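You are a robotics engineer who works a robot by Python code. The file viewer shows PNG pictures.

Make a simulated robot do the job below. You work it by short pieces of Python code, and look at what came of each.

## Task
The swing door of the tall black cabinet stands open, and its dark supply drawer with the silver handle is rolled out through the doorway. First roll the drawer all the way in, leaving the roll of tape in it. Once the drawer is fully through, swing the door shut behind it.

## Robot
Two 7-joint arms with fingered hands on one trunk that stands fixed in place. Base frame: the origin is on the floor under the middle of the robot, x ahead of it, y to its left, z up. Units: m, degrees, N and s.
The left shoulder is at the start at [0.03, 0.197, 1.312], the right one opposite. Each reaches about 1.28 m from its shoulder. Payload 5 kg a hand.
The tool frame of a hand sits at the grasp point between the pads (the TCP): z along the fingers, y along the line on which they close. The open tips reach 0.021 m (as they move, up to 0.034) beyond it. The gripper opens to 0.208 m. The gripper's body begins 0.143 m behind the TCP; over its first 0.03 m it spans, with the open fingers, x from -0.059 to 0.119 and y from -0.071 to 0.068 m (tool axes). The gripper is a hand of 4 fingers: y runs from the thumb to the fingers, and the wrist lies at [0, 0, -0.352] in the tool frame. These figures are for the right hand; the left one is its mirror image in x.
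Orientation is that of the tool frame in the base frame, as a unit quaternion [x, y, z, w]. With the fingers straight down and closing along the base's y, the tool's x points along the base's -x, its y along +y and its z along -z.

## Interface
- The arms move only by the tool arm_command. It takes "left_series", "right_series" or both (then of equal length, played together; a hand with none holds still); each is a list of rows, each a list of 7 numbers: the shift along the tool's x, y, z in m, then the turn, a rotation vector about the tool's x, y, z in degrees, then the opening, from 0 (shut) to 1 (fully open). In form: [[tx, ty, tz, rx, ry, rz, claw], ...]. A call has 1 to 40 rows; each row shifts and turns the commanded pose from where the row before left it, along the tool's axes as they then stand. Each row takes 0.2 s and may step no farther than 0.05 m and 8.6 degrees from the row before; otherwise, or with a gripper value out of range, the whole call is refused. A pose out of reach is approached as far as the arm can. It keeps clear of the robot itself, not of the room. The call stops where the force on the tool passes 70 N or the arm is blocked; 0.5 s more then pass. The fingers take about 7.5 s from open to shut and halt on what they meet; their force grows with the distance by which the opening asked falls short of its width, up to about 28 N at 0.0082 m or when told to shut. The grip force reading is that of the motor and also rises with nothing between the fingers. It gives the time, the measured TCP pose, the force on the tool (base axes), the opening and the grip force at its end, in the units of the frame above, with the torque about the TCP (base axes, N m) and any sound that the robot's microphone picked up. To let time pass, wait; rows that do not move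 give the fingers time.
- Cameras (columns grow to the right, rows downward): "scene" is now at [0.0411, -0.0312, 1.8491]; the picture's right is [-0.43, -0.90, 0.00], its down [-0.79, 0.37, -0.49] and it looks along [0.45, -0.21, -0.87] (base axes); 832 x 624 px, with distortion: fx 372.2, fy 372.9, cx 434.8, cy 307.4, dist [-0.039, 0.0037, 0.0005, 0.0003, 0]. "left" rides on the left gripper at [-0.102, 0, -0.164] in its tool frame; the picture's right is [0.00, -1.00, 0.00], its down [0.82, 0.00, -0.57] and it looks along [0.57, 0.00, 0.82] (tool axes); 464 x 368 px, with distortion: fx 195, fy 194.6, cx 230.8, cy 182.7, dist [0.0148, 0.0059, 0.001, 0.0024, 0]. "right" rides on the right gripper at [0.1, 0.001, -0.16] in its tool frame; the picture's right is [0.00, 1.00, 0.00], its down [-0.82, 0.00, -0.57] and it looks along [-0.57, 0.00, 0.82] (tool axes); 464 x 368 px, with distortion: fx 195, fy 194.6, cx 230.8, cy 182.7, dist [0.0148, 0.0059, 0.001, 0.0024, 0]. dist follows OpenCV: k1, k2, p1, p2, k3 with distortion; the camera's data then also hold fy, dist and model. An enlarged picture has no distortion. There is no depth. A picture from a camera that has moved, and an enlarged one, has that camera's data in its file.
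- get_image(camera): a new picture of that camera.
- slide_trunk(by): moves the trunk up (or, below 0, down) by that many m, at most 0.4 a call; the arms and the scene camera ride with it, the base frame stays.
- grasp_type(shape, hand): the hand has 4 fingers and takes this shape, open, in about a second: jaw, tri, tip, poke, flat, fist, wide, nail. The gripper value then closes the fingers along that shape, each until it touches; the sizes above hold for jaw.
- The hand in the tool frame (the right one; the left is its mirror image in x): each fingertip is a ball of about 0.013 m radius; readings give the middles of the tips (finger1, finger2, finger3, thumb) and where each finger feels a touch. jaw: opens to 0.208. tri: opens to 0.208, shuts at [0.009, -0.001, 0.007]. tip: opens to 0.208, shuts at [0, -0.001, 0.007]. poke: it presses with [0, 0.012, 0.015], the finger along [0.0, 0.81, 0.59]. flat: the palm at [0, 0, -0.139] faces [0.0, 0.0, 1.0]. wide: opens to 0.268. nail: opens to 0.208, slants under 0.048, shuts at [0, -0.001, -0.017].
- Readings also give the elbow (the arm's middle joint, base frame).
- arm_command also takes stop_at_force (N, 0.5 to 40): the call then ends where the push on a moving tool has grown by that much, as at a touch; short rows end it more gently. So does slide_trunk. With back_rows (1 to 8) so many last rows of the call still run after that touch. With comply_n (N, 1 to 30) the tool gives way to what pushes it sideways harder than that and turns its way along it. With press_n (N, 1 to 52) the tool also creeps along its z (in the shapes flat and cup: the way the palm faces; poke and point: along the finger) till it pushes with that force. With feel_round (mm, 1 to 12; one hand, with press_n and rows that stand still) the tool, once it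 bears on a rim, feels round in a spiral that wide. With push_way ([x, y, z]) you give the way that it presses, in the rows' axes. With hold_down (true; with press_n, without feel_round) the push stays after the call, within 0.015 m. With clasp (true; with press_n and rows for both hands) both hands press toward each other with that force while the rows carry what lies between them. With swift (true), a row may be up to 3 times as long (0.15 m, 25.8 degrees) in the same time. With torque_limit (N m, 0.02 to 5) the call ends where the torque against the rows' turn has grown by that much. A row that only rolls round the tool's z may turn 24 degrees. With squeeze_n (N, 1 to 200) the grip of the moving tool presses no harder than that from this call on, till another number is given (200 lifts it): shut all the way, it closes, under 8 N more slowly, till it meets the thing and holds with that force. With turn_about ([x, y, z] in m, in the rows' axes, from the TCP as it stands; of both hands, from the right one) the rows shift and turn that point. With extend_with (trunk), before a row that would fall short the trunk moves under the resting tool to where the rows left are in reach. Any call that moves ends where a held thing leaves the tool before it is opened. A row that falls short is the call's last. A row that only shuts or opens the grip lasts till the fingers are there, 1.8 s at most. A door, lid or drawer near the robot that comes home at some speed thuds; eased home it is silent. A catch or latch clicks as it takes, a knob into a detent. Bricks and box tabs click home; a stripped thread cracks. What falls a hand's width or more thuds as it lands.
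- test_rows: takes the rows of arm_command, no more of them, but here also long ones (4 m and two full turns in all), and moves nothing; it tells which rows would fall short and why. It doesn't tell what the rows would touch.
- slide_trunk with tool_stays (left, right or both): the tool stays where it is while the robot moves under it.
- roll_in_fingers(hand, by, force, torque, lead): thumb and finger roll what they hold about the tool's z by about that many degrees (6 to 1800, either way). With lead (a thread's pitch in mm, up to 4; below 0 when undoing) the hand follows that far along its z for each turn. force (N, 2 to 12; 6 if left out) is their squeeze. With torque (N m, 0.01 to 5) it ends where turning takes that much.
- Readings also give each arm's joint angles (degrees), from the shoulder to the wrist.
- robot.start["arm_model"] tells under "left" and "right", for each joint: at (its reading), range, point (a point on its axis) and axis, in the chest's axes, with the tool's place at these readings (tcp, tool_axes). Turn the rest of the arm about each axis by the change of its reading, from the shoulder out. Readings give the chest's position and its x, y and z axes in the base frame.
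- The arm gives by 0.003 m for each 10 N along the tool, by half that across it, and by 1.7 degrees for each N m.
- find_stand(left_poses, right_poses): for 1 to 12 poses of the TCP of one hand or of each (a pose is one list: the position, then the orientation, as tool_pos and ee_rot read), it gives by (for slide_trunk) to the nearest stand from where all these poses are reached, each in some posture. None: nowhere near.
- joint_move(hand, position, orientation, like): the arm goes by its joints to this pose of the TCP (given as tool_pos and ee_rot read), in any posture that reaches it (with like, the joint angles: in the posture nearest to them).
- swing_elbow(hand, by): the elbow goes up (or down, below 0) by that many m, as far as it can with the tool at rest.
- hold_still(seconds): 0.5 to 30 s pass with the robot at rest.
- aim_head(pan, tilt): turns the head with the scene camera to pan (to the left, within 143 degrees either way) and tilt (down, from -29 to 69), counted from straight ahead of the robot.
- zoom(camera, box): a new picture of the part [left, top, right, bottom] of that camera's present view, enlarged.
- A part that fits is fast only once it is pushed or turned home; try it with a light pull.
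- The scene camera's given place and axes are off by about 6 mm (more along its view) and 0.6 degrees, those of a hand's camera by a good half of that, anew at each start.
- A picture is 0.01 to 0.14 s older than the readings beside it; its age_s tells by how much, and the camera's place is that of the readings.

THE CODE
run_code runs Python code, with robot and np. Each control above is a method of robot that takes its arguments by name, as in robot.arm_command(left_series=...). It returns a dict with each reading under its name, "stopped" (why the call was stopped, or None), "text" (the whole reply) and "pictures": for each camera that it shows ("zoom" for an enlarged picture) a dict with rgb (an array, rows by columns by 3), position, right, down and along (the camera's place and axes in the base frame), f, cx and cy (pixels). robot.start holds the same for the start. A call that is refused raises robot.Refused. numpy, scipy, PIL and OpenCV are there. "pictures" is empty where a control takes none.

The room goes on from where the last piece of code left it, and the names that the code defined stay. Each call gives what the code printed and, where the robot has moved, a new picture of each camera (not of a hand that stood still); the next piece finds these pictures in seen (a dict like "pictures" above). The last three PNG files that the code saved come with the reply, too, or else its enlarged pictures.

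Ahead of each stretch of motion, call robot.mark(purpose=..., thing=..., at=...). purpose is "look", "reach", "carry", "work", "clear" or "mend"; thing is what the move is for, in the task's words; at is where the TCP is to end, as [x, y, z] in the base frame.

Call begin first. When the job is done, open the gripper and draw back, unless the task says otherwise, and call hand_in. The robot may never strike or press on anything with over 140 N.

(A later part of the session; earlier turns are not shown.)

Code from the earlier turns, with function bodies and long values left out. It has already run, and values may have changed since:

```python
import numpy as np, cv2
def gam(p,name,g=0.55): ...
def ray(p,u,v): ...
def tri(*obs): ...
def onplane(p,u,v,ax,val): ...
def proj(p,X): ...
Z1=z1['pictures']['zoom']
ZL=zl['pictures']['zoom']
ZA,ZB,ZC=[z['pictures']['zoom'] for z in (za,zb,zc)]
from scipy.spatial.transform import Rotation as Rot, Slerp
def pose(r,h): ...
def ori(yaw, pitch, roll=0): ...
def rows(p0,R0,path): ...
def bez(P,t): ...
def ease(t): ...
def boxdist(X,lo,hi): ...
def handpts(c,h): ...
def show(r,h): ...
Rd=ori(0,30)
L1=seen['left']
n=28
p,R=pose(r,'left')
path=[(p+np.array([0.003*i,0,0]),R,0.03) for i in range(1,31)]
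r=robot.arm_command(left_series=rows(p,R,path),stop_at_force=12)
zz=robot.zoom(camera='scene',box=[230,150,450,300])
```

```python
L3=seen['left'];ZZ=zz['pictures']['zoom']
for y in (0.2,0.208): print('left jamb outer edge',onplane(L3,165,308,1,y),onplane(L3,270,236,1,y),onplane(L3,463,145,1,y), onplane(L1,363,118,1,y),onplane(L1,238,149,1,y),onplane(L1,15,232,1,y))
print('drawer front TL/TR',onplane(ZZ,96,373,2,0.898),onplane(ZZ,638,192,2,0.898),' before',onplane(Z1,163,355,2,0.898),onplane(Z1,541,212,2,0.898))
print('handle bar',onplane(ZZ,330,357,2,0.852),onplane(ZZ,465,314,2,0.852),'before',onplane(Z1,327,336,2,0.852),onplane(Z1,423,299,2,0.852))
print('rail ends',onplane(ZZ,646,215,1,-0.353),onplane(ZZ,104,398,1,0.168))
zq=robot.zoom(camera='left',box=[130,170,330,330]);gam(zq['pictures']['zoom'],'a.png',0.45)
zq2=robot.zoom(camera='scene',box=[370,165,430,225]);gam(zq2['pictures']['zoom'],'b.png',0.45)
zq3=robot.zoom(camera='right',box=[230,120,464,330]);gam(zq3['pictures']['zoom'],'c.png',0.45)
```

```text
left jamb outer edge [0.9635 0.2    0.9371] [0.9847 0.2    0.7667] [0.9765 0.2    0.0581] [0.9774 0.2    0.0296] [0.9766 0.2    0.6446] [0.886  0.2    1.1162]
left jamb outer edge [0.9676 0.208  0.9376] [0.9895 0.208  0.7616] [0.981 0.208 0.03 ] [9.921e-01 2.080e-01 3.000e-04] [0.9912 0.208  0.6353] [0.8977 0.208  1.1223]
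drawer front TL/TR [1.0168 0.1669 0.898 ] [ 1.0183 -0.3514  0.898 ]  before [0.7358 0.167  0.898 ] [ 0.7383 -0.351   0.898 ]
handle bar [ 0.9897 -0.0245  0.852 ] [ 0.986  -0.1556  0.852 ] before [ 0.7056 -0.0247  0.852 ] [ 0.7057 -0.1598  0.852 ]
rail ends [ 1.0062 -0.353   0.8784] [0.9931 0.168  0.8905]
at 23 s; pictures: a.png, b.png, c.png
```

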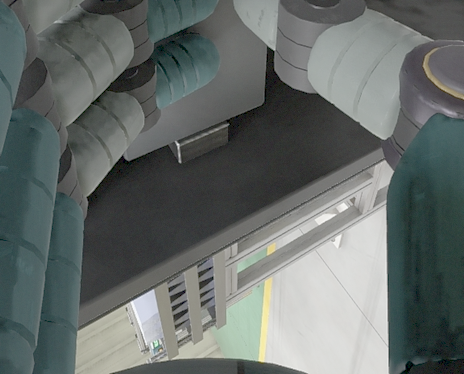

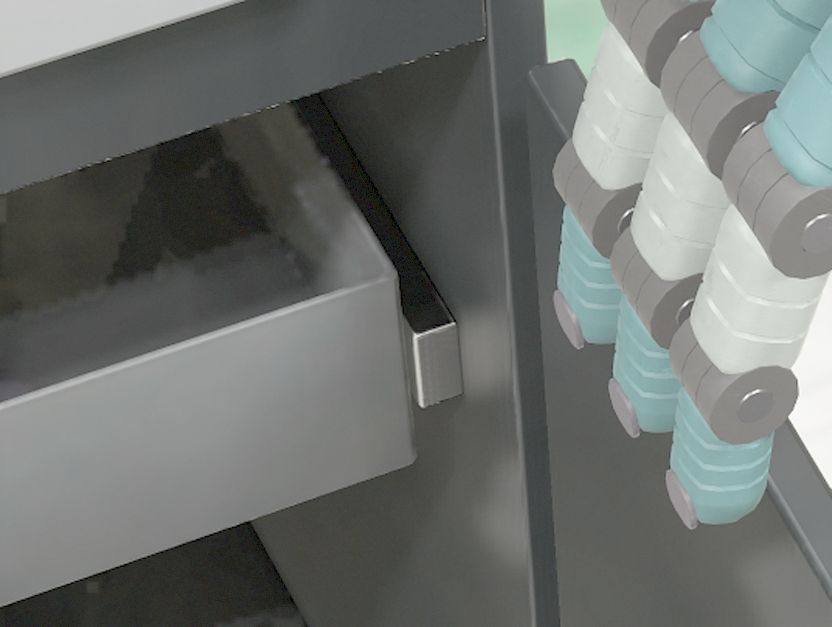

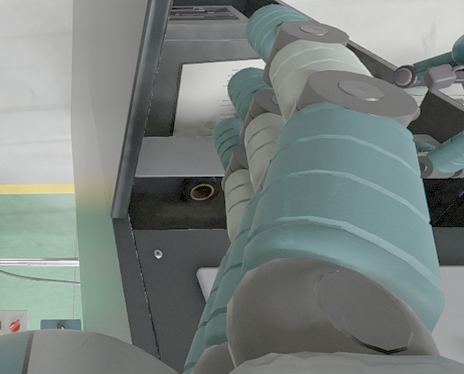

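```python
p,R=pose(r,'left')
endL=np.array([0.75,0.35,0.93])
n=22
pathC=[(bez([p,[0.80,0.056,0.845],[0.76,0.15,0.88],endL],ease(i/n)),R,0.03 if i<4 else 1.0) for i in range(1,n+1)]
rowsC=rows(p,R,pathC)
print(np.linalg.norm(np.array(rowsC)[:,:3],axis=1).max())
for i,(q,Q,c) in enumerate(pathC):
    X=q+Q.apply(handpts(min(1,0.03+max(0,i-2)*0.2/7.5),'left'))
    if i%3==0: print(i,q.round(3),'jamb',(boxdist(X,[0.96,0.185,0],[1.6,0.215,2]).min()-0.013).round(3),'lintel',(boxdist(X,[0.93,-0.4,1.01],[1.6,0.215,2]).min()-0.013).round(3))
print(robot.test_rows(left_series=rowsC)['text'])

H=np.array([0.963,-0.388]); RAD=0.45; TH=0.016; PIT=70; ZT=0.955
tipR=np.array([0,0.116,0.009])
def doorpose(a,gap=0.0):
    # a: door angle (deg, 0 = shut)
    t=np.radians(a)
    u=np.array([-np.sin(t),np.cos(t)]); nin=np.array([np.cos(t),np.sin(t)])
    c=H+RAD*u-(TH+0.013+gap)*nin
    Q=ori(a,PIT)
    return np.r_[c,ZT]-Q.apply(tipR),Q
pR,RR=pose(r,'right')
preR,QR=doorpose(88,0.035)
print('preR',preR,'end',doorpose(0)[0])
n=16; slR=Slerp([0,1],Rot.concatenate([RR,QR]))
pathR=[(bez([pR,[0.68,-0.56,1.085],[0.54,-0.575,1.04],preR],ease(i/n)),slR(ease(i/n)),1.0) for i in range(1,n+1)]
for q,Q,c in pathR:
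    X=q+Q.apply(handpts(1,'right'))
    print(q.round(3),(boxdist(X,[0.38,-0.398,0],[0.97,-0.365,1.012]).min()-0.013).round(3))
arc=[(*doorpose(a),1.0) for a in np.linspace(88,-2,22)]
print(robot.test_rows(right_series=rows(pR,RR,pathR+arc))['text'])
```

```text
0.02813399673698565
0 [0.976 0.056 0.843] jamb 0.071 lintel 0.052
3 [0.936 0.058 0.844] jamb 0.077 lintel 0.073
6 [0.873 0.072 0.85 ] jamb 0.081 lintel 0.098
9 [0.816 0.11  0.863] jamb 0.102 lintel 0.136
12 [0.778 0.173 0.882] jamb 0.129 lintel 0.137
15 [0.759 0.251 0.904] jamb 0.145 lintel 0.133
18 [0.752 0.32  0.923] jamb 0.162 lintel 0.141
21 [0.75 0.35 0.93] jamb 0.173 lintel 0.151
left hand would fall short: row 5, 6, 10, 12, 14, 16, 18, 20 (row 5: joint 5 at its end (1 is at the shoulder); short by 0.009 m and 0.0 degrees; another posture of the arm reaches the last pose; with extend_with the robot looks for a place from which the rows are in reach)
left fingertips at the last pose, as now bent (base frame): [[0.766, 0.313, 0.941], [0.766, 0.35, 0.941], [0.766, 0.387, 0.941], [0.746, 0.35, 0.913]]
preR [ 0.50712894 -0.54827049  0.9237829 ] end [0.82191747 0.062      0.9237829 ]
[ 0.746 -0.464  1.086] 0.044
[ 0.739 -0.473  1.085] 0.043
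[ 0.728 -0.486  1.084] 0.043
[ 0.712 -0.501  1.082] 0.044
[ 0.691 -0.517  1.078] 0.042
[ 0.668 -0.531  1.071] 0.041
[ 0.641 -0.543  1.061] 0.04
[ 0.614 -0.552  1.048] 0.037
[ 0.588 -0.557  1.032] 0.034
[ 0.565 -0.56   1.014] 0.031
[ 0.545 -0.56   0.993] 0.03
[ 0.53  -0.558  0.973] 0.028
[ 0.519 -0.555  0.954] 0.025
[ 0.512 -0.551  0.938] 0.022
[ 0.508 -0.549  0.928] 0.02
[ 0.507 -0.548  0.924] 0.019
right hand would fall short: row 31, 32, 33, 34, 35, 36, 37, 38 (row 31: the arm would meet the other arm; short by 0.029 m and 3.0 degrees; no clear posture reaches the last pose from here; with extend_with the robot looks for a place from which the rows are in reach)
right fingertips at the last pose, as now bent (base frame): [[0.95, 0.101, 0.958], [0.949, 0.064, 0.958], [0.947, 0.027, 0.958], [0.727, 0.072, 0.88]]
at 23 s; pictures: scene
```

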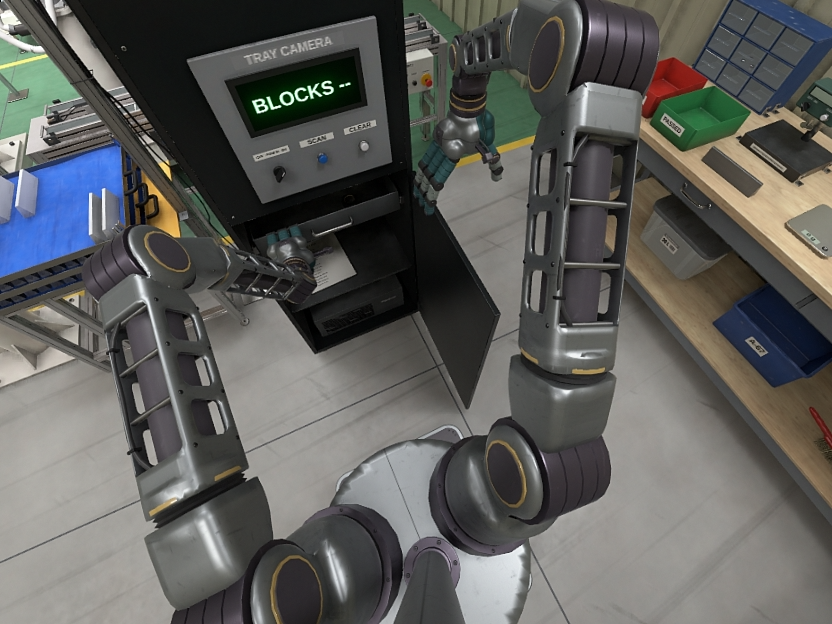

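```python
n=22
def mkC(yaw,roll=0):
    s_=Slerp([0,1],Rot.concatenate([R,ori(yaw,30,roll)]))
    return [(bez([p,[0.80,0.056,0.845],[0.76,0.16,0.88],[0.75,0.40,0.93]],ease(i/n)),s_(ease(i/n)),0.03 if i<4 else 1.0) for i in range(1,n+1)]
for yaw,roll in ((-20,0),(15,0),(22,0),(30,0),(22,10)):
    print(yaw,roll,robot.test_rows(left_series=rows(p,R,mkC(yaw,roll)))['text'].split('\n')[0])
```

```text
-20 0 left hand would fall short: row 3, 4, 5, 6, 7, 8, 9, 10, 11, 12, 13, 14, 15, 16, 17, 18, 19, 20, 21 (row 3: joint 5 at its end (1 is at the shoulder); short by 0.009 m and 1.0 degrees; another posture of the arm reaches the last pose; with extend_with the robot looks for a place from which the rows are in reach)
15 0 left hand would fall short: row 15, 17, 19 (row 15: joint 5, 7 at its end (1 is at the shoulder); short by 0.023 m and 1.0 degrees; another posture of the arm reaches the last pose; with extend_with the robot looks for a place from which the rows are in reach)
22 0 left hand would fall short: row 20 (row 20: joint 5, 7 at its end (1 is at the shoulder); short by 0.012 m and 1.0 degrees; another posture of the arm reaches the last pose; with extend_with the robot looks for a place from which the rows are in reach)
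30 0 every row is in reach
22 10 left hand would fall short: row 18, 19, 20, 21 (row 18: joint 5 at its end (1 is at the shoulder); short by 0.007 m and 0.0 degrees; another posture of the arm reaches the last pose; with extend_with the robot looks for a place from which the rows are in reach)
at 23 s; pictures: scene
```

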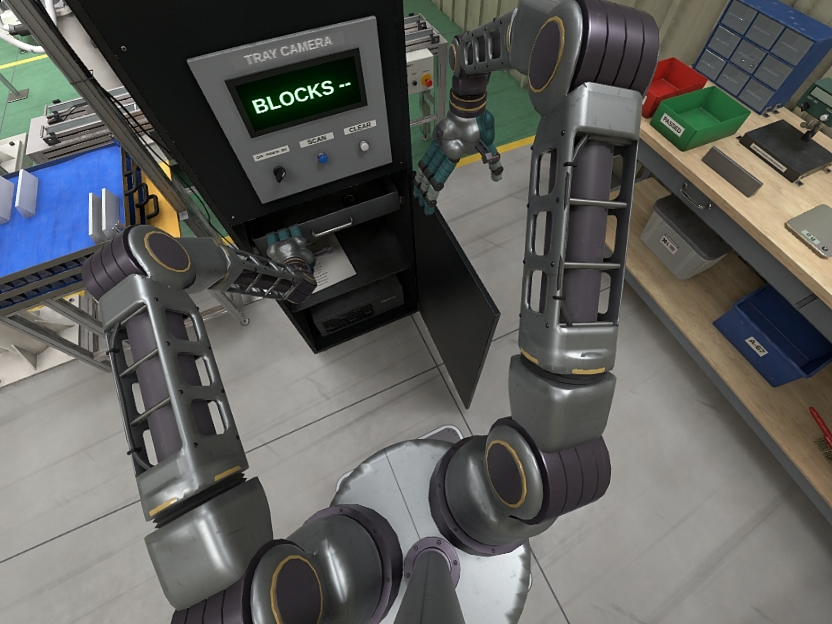

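```python
endL=np.array([0.72,0.44,0.93])
def mkC(yaw):
    s_=Slerp([0,1],Rot.concatenate([R,ori(yaw,30)]))
    return [(bez([p,[0.80,0.056,0.845],[0.76,0.16,0.88],endL],ease(i/n)),s_(ease(i/n)),0.03 if i<4 else 1.0) for i in range(1,n+1)]
for yaw in (38,42,46):
    rowsC=rows(p,R,mkC(yaw))
    t=robot.test_rows(left_series=rowsC)['text'].split('\n')[0]; print(yaw,t)
    if t.startswith('every'):
        robot.mark(purpose='clear',thing='supply drawer',at=endL.tolist())
        r=robot.arm_command(left_series=rowsC); print(r['text']); break
```

```text
38 every row is in reach
t: 28.5
left_tool_pos: [0.7222, 0.4404, 0.931]
left_ee_rot: [0.381, 0.778, 0.45, 0.218]
left_wrist_force: [0.0, -0.2, -1.0]
left_wrist_torque: [-0.02, 0.0, -0.05]
left_grip_width: 0.2079
left_finger_force: 0.1
left_shape: jaw
left_fingertips: [[-0.0367, 0.1162, 0.0086], [0.0001, 0.1153, 0.0092], [0.0368, 0.1175, 0.0096], [-0.001, -0.1198, 0.0062]]
left_joint angles: [15.9, 50.6, 0.9, 126.4, -150.2, 71.1, 161.4]
left_elbow: [0.4121, 0.3901, 1.5323]
right_tool_pos: [0.7482, -0.4601, 1.0853]
right_ee_rot: [0.0, 1.0, 0.001, -0.001]
right_wrist_force: [0.4, -0.7, 0.4]
right_wrist_torque: [-0.01, 0.03, -0.03]
right_grip_width: 0.2077
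right_finger_force: 0.0
right_shape: jaw
right_fingertips: [[0.0364, 0.116, 0.0093], [0.0, 0.1156, 0.0092], [-0.0372, 0.1158, 0.0099], [-0.0002, -0.1189, 0.0063]]
right_joint angles: [8.7, 37.1, -11.4, 77.8, -14.1, 60.1, -101.0]
right_elbow: [0.3463, -0.3707, 1.6245]
left joints allow a turn about the tool's z of: [360.0, -50.0]
trunk travel left (down, up): [-0.164, 0.326]
chest position: [0.0056, -0.0006, 1.3088]
chest axes: [[1.0, 0.0001, -0.0043], [-0.0001, 1.0, 0.0003], [0.0043, -0.0003, 1.0]]
head pan, tilt: [-25.4, 60.1]
at 29 s; pictures: scene, left
```

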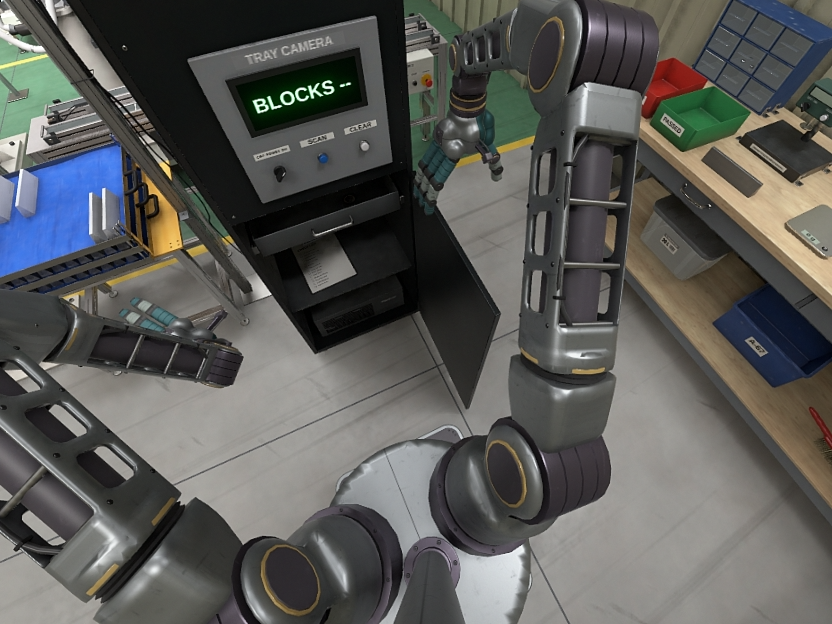

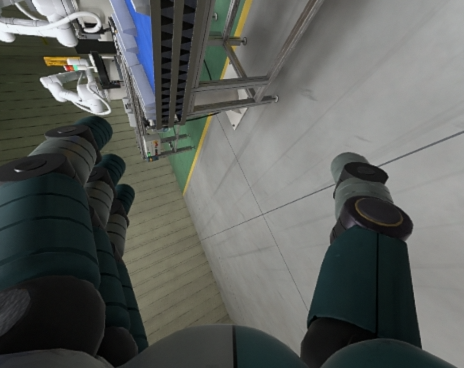

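```python
zz2=robot.zoom(camera='scene',box=[230,150,450,300]);ZZ2=zz2['pictures']['zoom'];gam(ZZ2,'a.png',0.5)
print(proj(ZZ2,[1.0183,-0.3514,0.898]),proj(ZZ2,[1.0168,0.1669,0.898]))
pR,RR=pose(r,'right')
preR,QR=doorpose(88,0.045)
n=16; slR=Slerp([0,1],Rot.concatenate([RR,QR]))
pathR=[(bez([pR,[0.68,-0.56,1.085],[0.54,-0.575,1.04],preR],ease(i/n)),slR(ease(i/n)),1.0) for i in range(1,n+1)]
print(robot.test_rows(right_series=rows(pR,RR,pathR+arc))['text'])
```

```text
[638.88969524 191.53235984] [ 97.05908273 372.0228568 ]
every row is in reach
right fingertips at the last pose, as now bent (base frame): [[0.95, 0.1, 0.958], [0.949, 0.063, 0.958], [0.948, 0.026, 0.958], [0.727, 0.071, 0.88]]
at 29 s; pictures: scene, a.png
```

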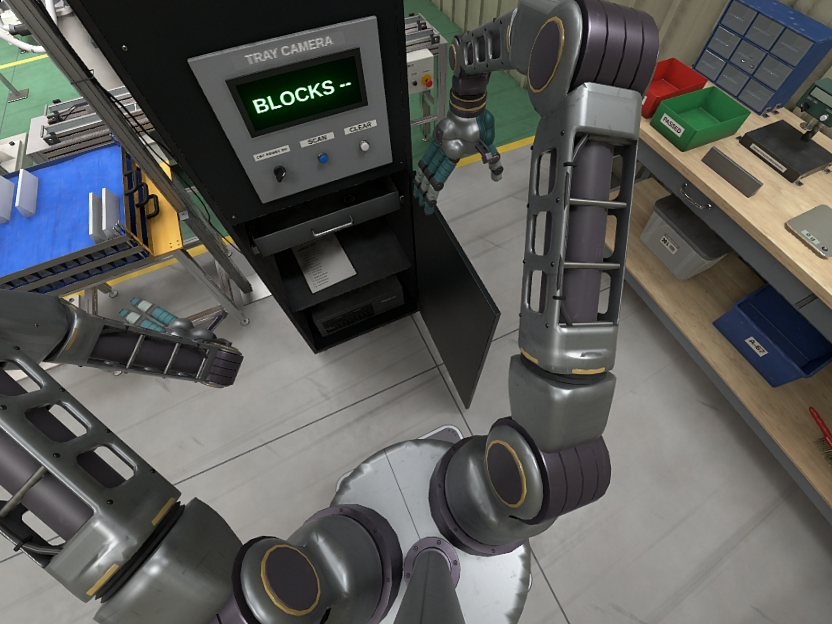

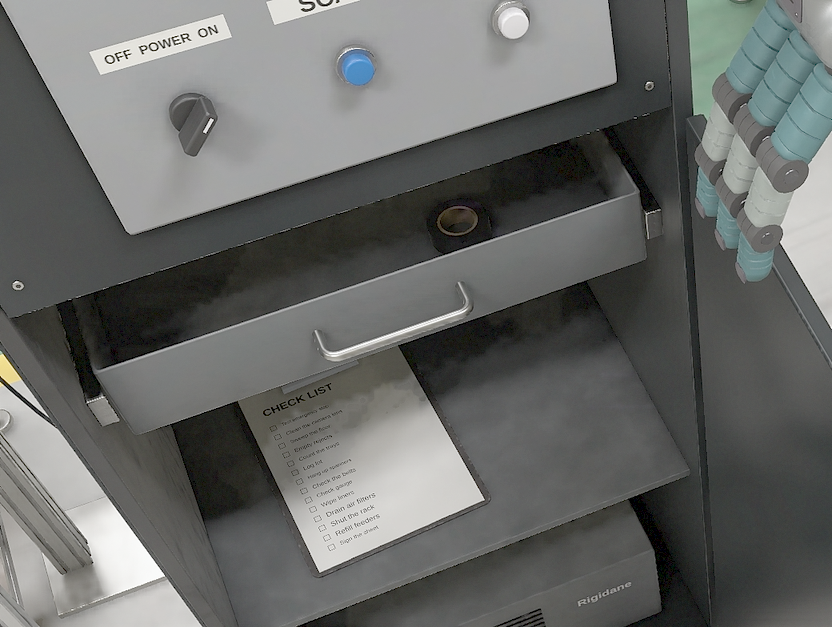

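```python
robot.mark(purpose='reach',thing='swing door',at=preR.tolist())
r=robot.arm_command(right_series=rows(pR,RR,pathR)); print(r['text'])
```

```text
t: 32.8
left_tool_pos: [0.7213, 0.4383, 0.9324]
left_ee_rot: [0.381, 0.778, 0.45, 0.218]
left_wrist_force: [-0.4, -0.2, -0.8]
left_wrist_torque: [-0.04, 0.02, -0.04]
left_grip_width: 0.2079
left_finger_force: 0.1
left_shape: jaw
left_fingertips: [[-0.0367, 0.1162, 0.0086], [0.0001, 0.1153, 0.0092], [0.0368, 0.1175, 0.0096], [-0.001, -0.1198, 0.0062]]
left_joint angles: [15.9, 50.7, 0.9, 126.3, -150.1, 71.1, 161.4]
left_elbow: [0.4118, 0.3904, 1.5267]
right_tool_pos: [0.5053, -0.5572, 0.9254]
right_ee_rot: [0.017, 0.985, 0.17, 0.002]
right_wrist_force: [0.0, 0.4, 0.6]
right_wrist_torque: [0.0, 0.04, 0.02]
right_grip_width: 0.2077
right_finger_force: 0.1
right_shape: jaw
right_fingertips: [[0.0364, 0.116, 0.0093], [0.0, 0.1156, 0.0092], [-0.0372, 0.1158, 0.0099], [-0.0002, -0.1189, 0.0063]]
right_joint angles: [41.5, 33.5, -4.7, 97.8, 3.7, 47.9, -136.1]
right_elbow: [0.251, -0.5145, 1.5913]
right joints allow a turn about the tool's z of: [350.0, -80.0]
trunk travel left (down, up): [-0.164, 0.326]
chest position: [0.0058, -0.0021, 1.3118]
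chest axes: [[1.0, 0.0, -0.0035], [0.0, 1.0, 0.0009], [0.0035, -0.0009, 1.0]]
head pan, tilt: [-25.4, 60.1]
at 33 s; pictures: scene, right
```

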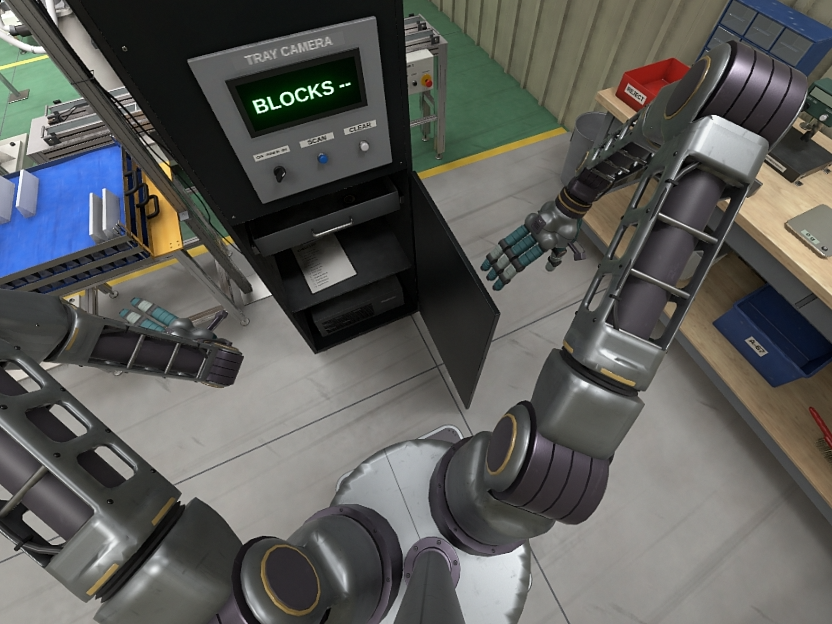

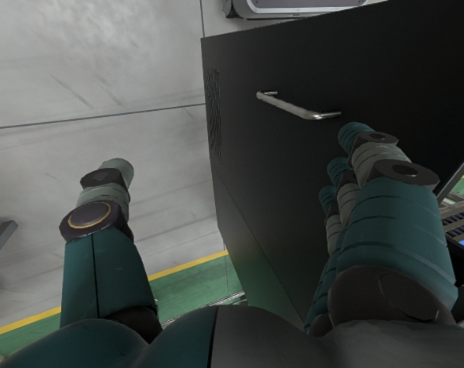

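```python
R1=seen['right']
print('handle mounts',onplane(R1,337,114,1,-0.386),onplane(R1,276,94,1,-0.386))
print('top edge',onplane(R1,463,168,1,-0.387),onplane(R1,440,203,1,-0.388),'free edge',onplane(R1,202,38,1,-0.383),onplane(R1,385,1,1,-0.383))
print('bottom corner',tri((R1,202,38),(ZB,327,578)))
pR,RR=pose(r,'right')
print('tips',(pR+RR.apply(np.array(r['right_fingertips']))).round(3))
gam(R1,'a.png',0.5)
```

```text
handle mounts [ 0.4866 -0.386   0.8716] [ 0.4884 -0.386   0.7139]
top edge [ 0.4952 -0.387   1.0075] [ 0.5302 -0.388   1.0103] free edge [ 0.3831 -0.383   0.0998] [ 0.3793 -0.383   0.8856]
bottom corner (array([ 0.3826, -0.3764,  0.0711]), [0.0001, 0.0001])
tips [[ 0.473 -0.444  0.956]
 [ 0.509 -0.445  0.955]
 [ 0.546 -0.446  0.955]
 [ 0.502 -0.667  0.88 ]]
at 33 s; pictures: a.png
```

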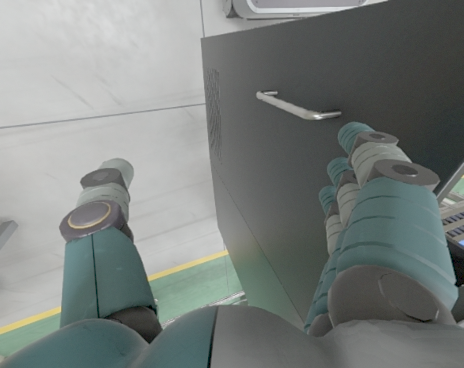

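```python
robot.mark(purpose='work',thing='swing door',at=doorpose(0)[0].round(3).tolist())
path=[(*doorpose(88,g),1.0) for g in (0.034,0.023,0.012,0.0)]+[(*doorpose(a),1.0) for a in (87,86)]
r=robot.arm_command(right_series=rows(pR,RR,path),stop_at_force=15)
print(r['stopped'],r['right_wrist_force'],r.get('right_touch'),r['right_tool_pos'])
if r['stopped'] is None and np.linalg.norm(r['right_wrist_force'])<12:
    pR,RR=pose(r,'right')
    n=36
    v=np.minimum(1,np.minimum(np.arange(1,n+1)/6,np.arange(n,0,-1)/14)); s=np.cumsum(v)/v.sum()
    path=[(*doorpose(86+(6-86)*k),1.0) for k in s]
    r=robot.arm_command(right_series=rows(pR,RR,path))
print(r['text'])
```

```text
None [-0.9, 0.8, 0.3] None [0.5055, -0.4965, 0.9244]
t: 43.9
left_tool_pos: [0.7222, 0.4398, 0.9304]
left_ee_rot: [0.381, 0.779, 0.448, 0.218]
left_wrist_force: [-0.6, 0.8, 0.1]
left_wrist_torque: [0.02, 0.0, -0.01]
left_grip_width: 0.2079
left_finger_force: 0.0
left_shape: jaw
left_fingertips: [[-0.0367, 0.1162, 0.0086], [0.0001, 0.1153, 0.0092], [0.0368, 0.1175, 0.0096], [-0.001, -0.1198, 0.0062]]
left_joint angles: [15.8, 50.6, 1.0, 126.4, -150.0, 71.2, 161.3]
left_elbow: [0.411, 0.3919, 1.5302]
right_tool_pos: [0.7742, 0.0424, 0.925]
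right_ee_rot: [0.658, 0.733, 0.129, 0.114]
right_wrist_force: [0.7, -0.3, 0.2]
right_wrist_torque: [-0.03, -0.05, 0.03]
right_grip_width: 0.2077
right_finger_force: 0.1
right_shape: jaw
right_fingertips: [[0.0364, 0.116, 0.0093], [0.0, 0.1156, 0.0092], [-0.0372, 0.1158, 0.0099], [-0.0002, -0.1189, 0.0063]]
right_joint angles: [-52.1, 68.3, -49.9, 99.4, 60.5, 23.5, -34.0]
right_elbow: [0.3348, 0.0705, 1.5675]
right joints allow a turn about the tool's z of: [210.0, -240.0]
trunk travel left (down, up): [-0.164, 0.326]
chest position: [0.0061, 0.003, 1.3091]
chest axes: [[1.0, 0.0, -0.0042], [0.0, 1.0, -0.0017], [0.0042, 0.0017, 1.0]]
head pan, tilt: [-25.4, 60.1]
at 44 s; pictures: scene, right
```

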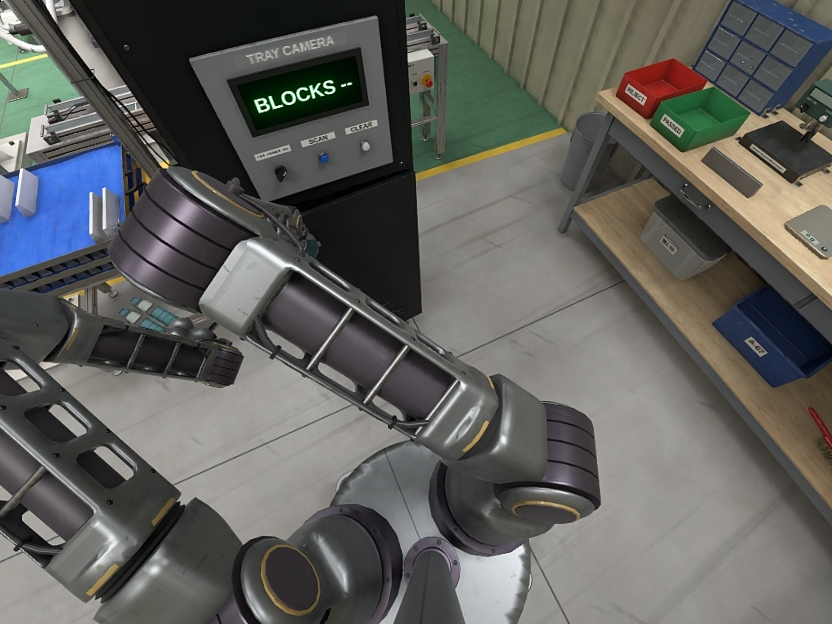

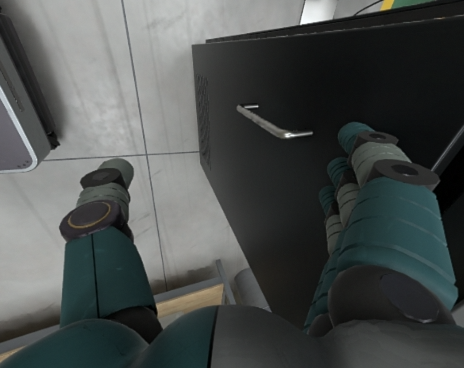

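```python
pR,RR=pose(r,'right')
path=[]
for a in np.arange(5.6,-2.5,-0.4):
    q,Q=doorpose(max(a,0))
    if a<0: q=q+[np.radians(-a)*RAD,0,0]
    path.append((q,Q,1.0))
r=robot.arm_command(right_series=rows(pR,RR,path),stop_at_force=10)
print(r['text'])
zq=robot.zoom(camera='right',box=[180,0,464,140]);gam(zq['pictures']['zoom'],'a.png',0.45)
zq2=robot.zoom(camera='scene',box=[270,140,450,260]);gam(zq2['pictures']['zoom'],'b.png',0.45)
```

```text
t: 47.4
left_tool_pos: [0.7222, 0.4398, 0.9305]
left_ee_rot: [0.381, 0.779, 0.448, 0.218]
left_wrist_force: [-0.6, 0.2, -0.6]
left_wrist_torque: [-0.01, 0.01, 0.0]
left_grip_width: 0.2079
left_finger_force: 0.0
left_shape: jaw
left_fingertips: [[-0.0367, 0.1162, 0.0086], [0.0001, 0.1153, 0.0092], [0.0368, 0.1175, 0.0096], [-0.001, -0.1198, 0.0062]]
left_joint angles: [15.8, 50.6, 1.0, 126.4, -150.0, 71.2, 161.3]
left_elbow: [0.411, 0.3919, 1.5302]
right_tool_pos: [0.8103, 0.0602, 0.9232]
right_ee_rot: [0.695, 0.697, 0.123, 0.126]
right_wrist_force: [-6.6, 0.3, -0.6]
right_wrist_torque: [-0.04, -0.15, -0.02]
right_grip_width: 0.2073
right_finger_force: 0.0
right_shape: jaw
right_fingertips: [[0.0364, 0.116, 0.0093], [0.0, 0.1156, 0.0092], [-0.0372, 0.1158, 0.0099], [-0.0002, -0.1189, 0.0063]]
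right_touch: [[0.0346, 0.1267, 0.0193], [-0.002, 0.1265, 0.0199], [-0.0388, 0.1265, 0.0186], -]
right_joint angles: [-54.0, 75.2, -55.0, 91.5, 58.2, 29.0, -20.1]
right_elbow: [0.3345, 0.105, 1.5268]
right joints allow a turn about the tool's z of: [200.0, -240.0]
trunk travel left (down, up): [-0.163, 0.327]
chest position: [0.0056, 0.0034, 1.3091]
chest axes: [[1.0, 0.0, -0.0037], [0.0, 1.0, -0.002], [0.0037, 0.002, 1.0]]
head pan, tilt: [-25.4, 60.1]
heard: click
stopped in row 15 (right hand): the force on the tool changed by as much as was asked; the commanded pose now lies on the row's line, as far along as the tool got
at 47 s; pictures: scene, right, a.png, b.png
```

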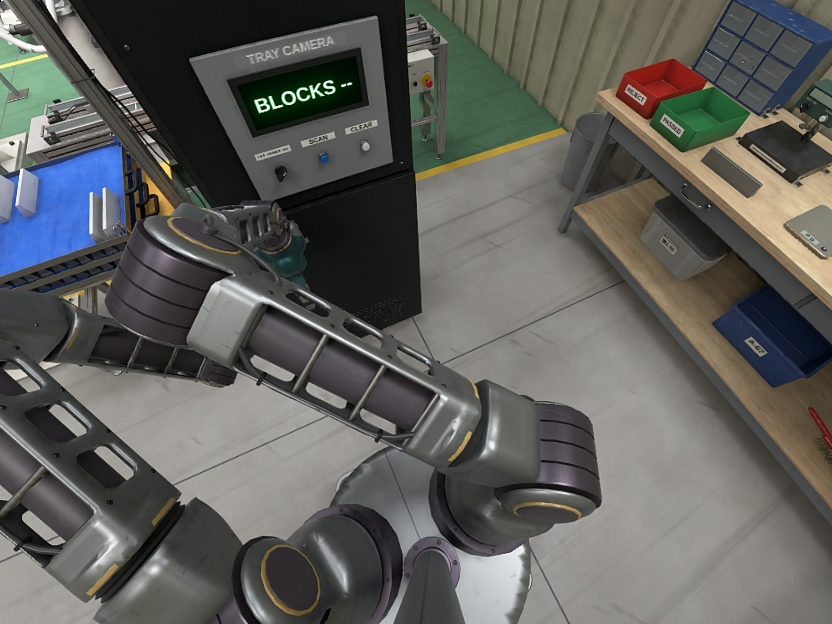

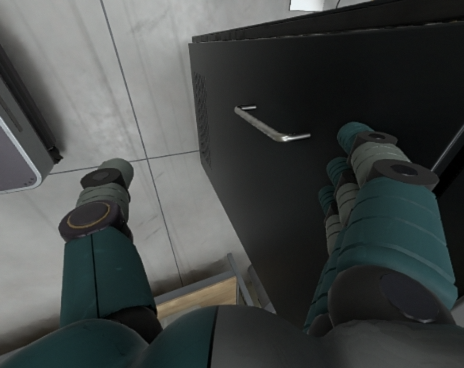

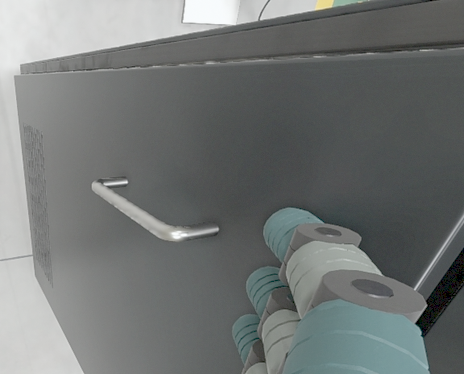

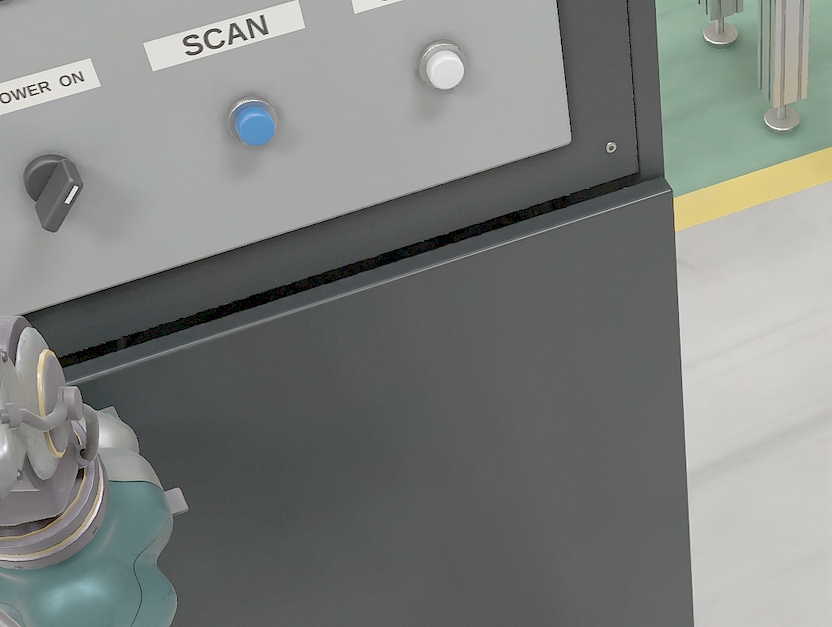

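```python
Q2=zq2['pictures']['zoom'];g=Q2['rgb'].astype(float).mean(2)
g=cv2.GaussianBlur(g,(0,0),1.0)
E=[];Lt=[]
for u in range(110,640,30):
    v0=int(round(378+(u-90)*(191-378)/(670-90)))
    v=v0-6+np.argmax(g[v0-6:v0+7,u]); E.append(onplane(Q2,u,v,2,1.008))
    v1=int(round(358+(u-60)*(172-358)/(638-60)))
    d=np.diff(g[v1-6:v1+7,u]); Lt.append(onplane(Q2,u,v1-6+np.argmin(d)+.5,2,1.03))
E=np.array(E);Lt=np.array(Lt)
for nme,A in (('door',E),('lintel',Lt)):
    k=np.polyfit(A[:,1],A[:,0],1);print(nme,np.degrees(np.arctan(k[0])).round(2),k[1].round(4))
```

```text
door -0.03 0.964
lintel -0.33 0.9651
at 47 s; pictures: none, as the robot has not moved
```

```python
pR,RR=pose(r,'right')
endR=np.array([0.62,-0.24,0.97]); n=16
path=[(bez([pR,[0.68,0.05,0.93],endR],ease(i/n)),RR,1.0) for i in range(1,n+1)]
rw=rows(pR,RR,path)
t=robot.test_rows(right_series=rw)['text'];print(t)
if t.startswith('every'):
    robot.mark(purpose='clear',thing='swing door',at=endR.tolist())
    r=robot.arm_command(right_series=rw);print(r['text'])
    zq2=robot.zoom(camera='scene',box=[190,110,460,370]);gam(zq2['pictures']['zoom'],'b.png',0.5)
```

```text
every row is in reach
right fingertips at the last pose, as now bent (base frame): [[0.735, -0.203, 1.001], [0.735, -0.24, 1.001], [0.735, -0.277, 1.001], [0.514, -0.241, 0.923]]
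t: 51.7
left_tool_pos: [0.7221, 0.4394, 0.9306]
left_ee_rot: [0.381, 0.779, 0.448, 0.218]
left_wrist_force: [0.1, 0.6, -0.6]
left_wrist_torque: [0.0, 0.0, 0.0]
left_grip_width: 0.2079
left_finger_force: 0.1
left_shape: jaw
left_fingertips: [[-0.0367, 0.1162, 0.0086], [0.0001, 0.1153, 0.0092], [0.0368, 0.1175, 0.0096], [-0.001, -0.1198, 0.0062]]
left_joint angles: [15.9, 50.6, 1.0, 126.4, -150.1, 71.0, 161.3]
left_elbow: [0.411, 0.3919, 1.5302]
right_tool_pos: [0.6222, -0.2402, 0.971]
right_ee_rot: [0.695, 0.697, 0.122, 0.125]
right_wrist_force: [0.2, -0.4, 0.1]
right_wrist_torque: [0.03, 0.04, 0.03]
right_grip_width: 0.2082
right_finger_force: 0.2
right_shape: jaw
right_fingertips: [[0.0367, 0.1168, 0.0085], [0.0001, 0.1173, 0.0085], [-0.0374, 0.1174, 0.0078], [-0.0002, -0.1189, 0.0063]]
right_joint angles: [-25.0, 32.9, -35.1, 130.0, 51.7, -0.1, -57.4]
right_elbow: [0.3014, -0.2336, 1.7069]
right joints allow a turn about the tool's z of: [340.0, -330.0]
trunk travel left (down, up): [-0.163, 0.327]
chest position: [0.0052, 0.001, 1.3091]
chest axes: [[1.0, -0.0001, -0.0038], [0.0001, 1.0, -0.0005], [0.0038, 0.0005, 1.0]]
head pan, tilt: [-25.4, 60.1]
at 52 s; pictures: scene, right, b.png
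```

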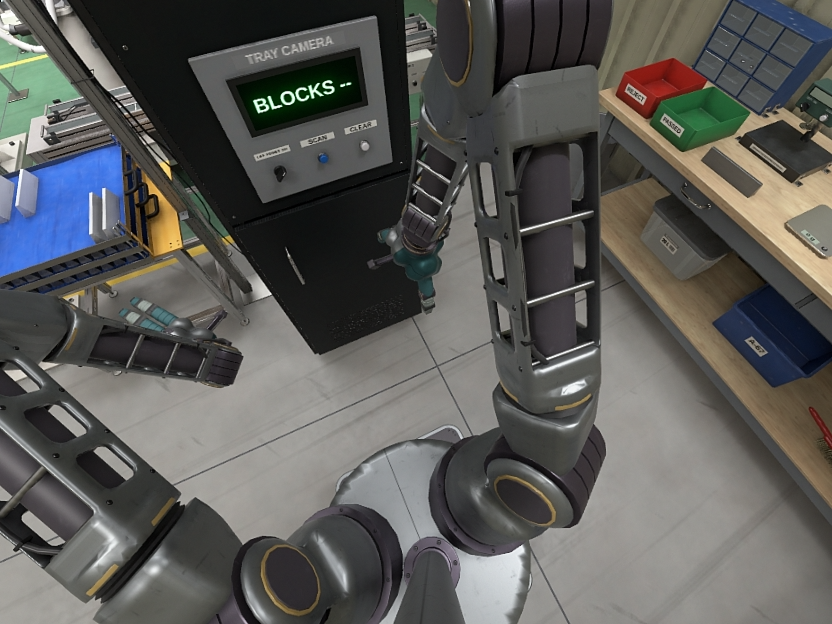

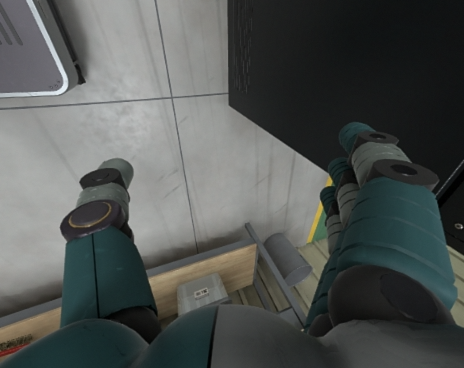

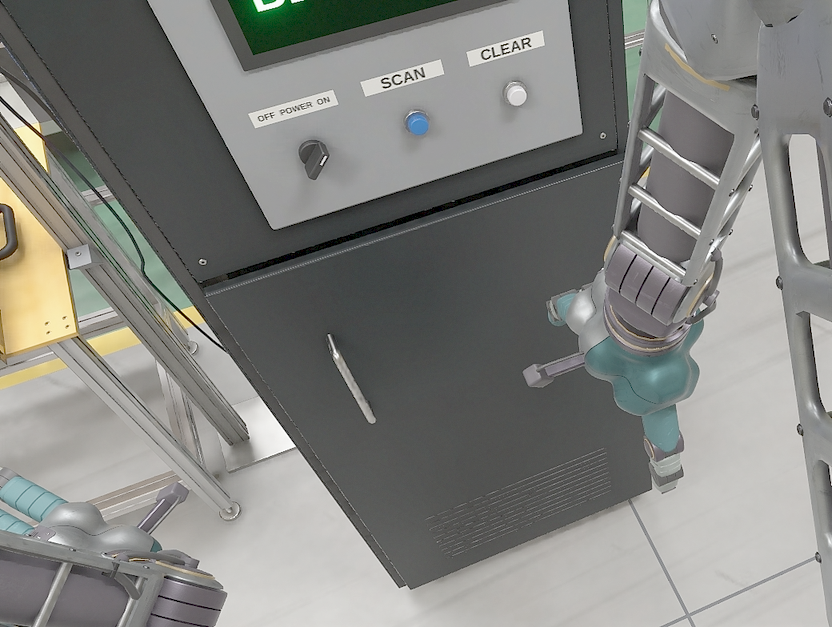

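Request:
hand_in()

```text
Handed in.
```

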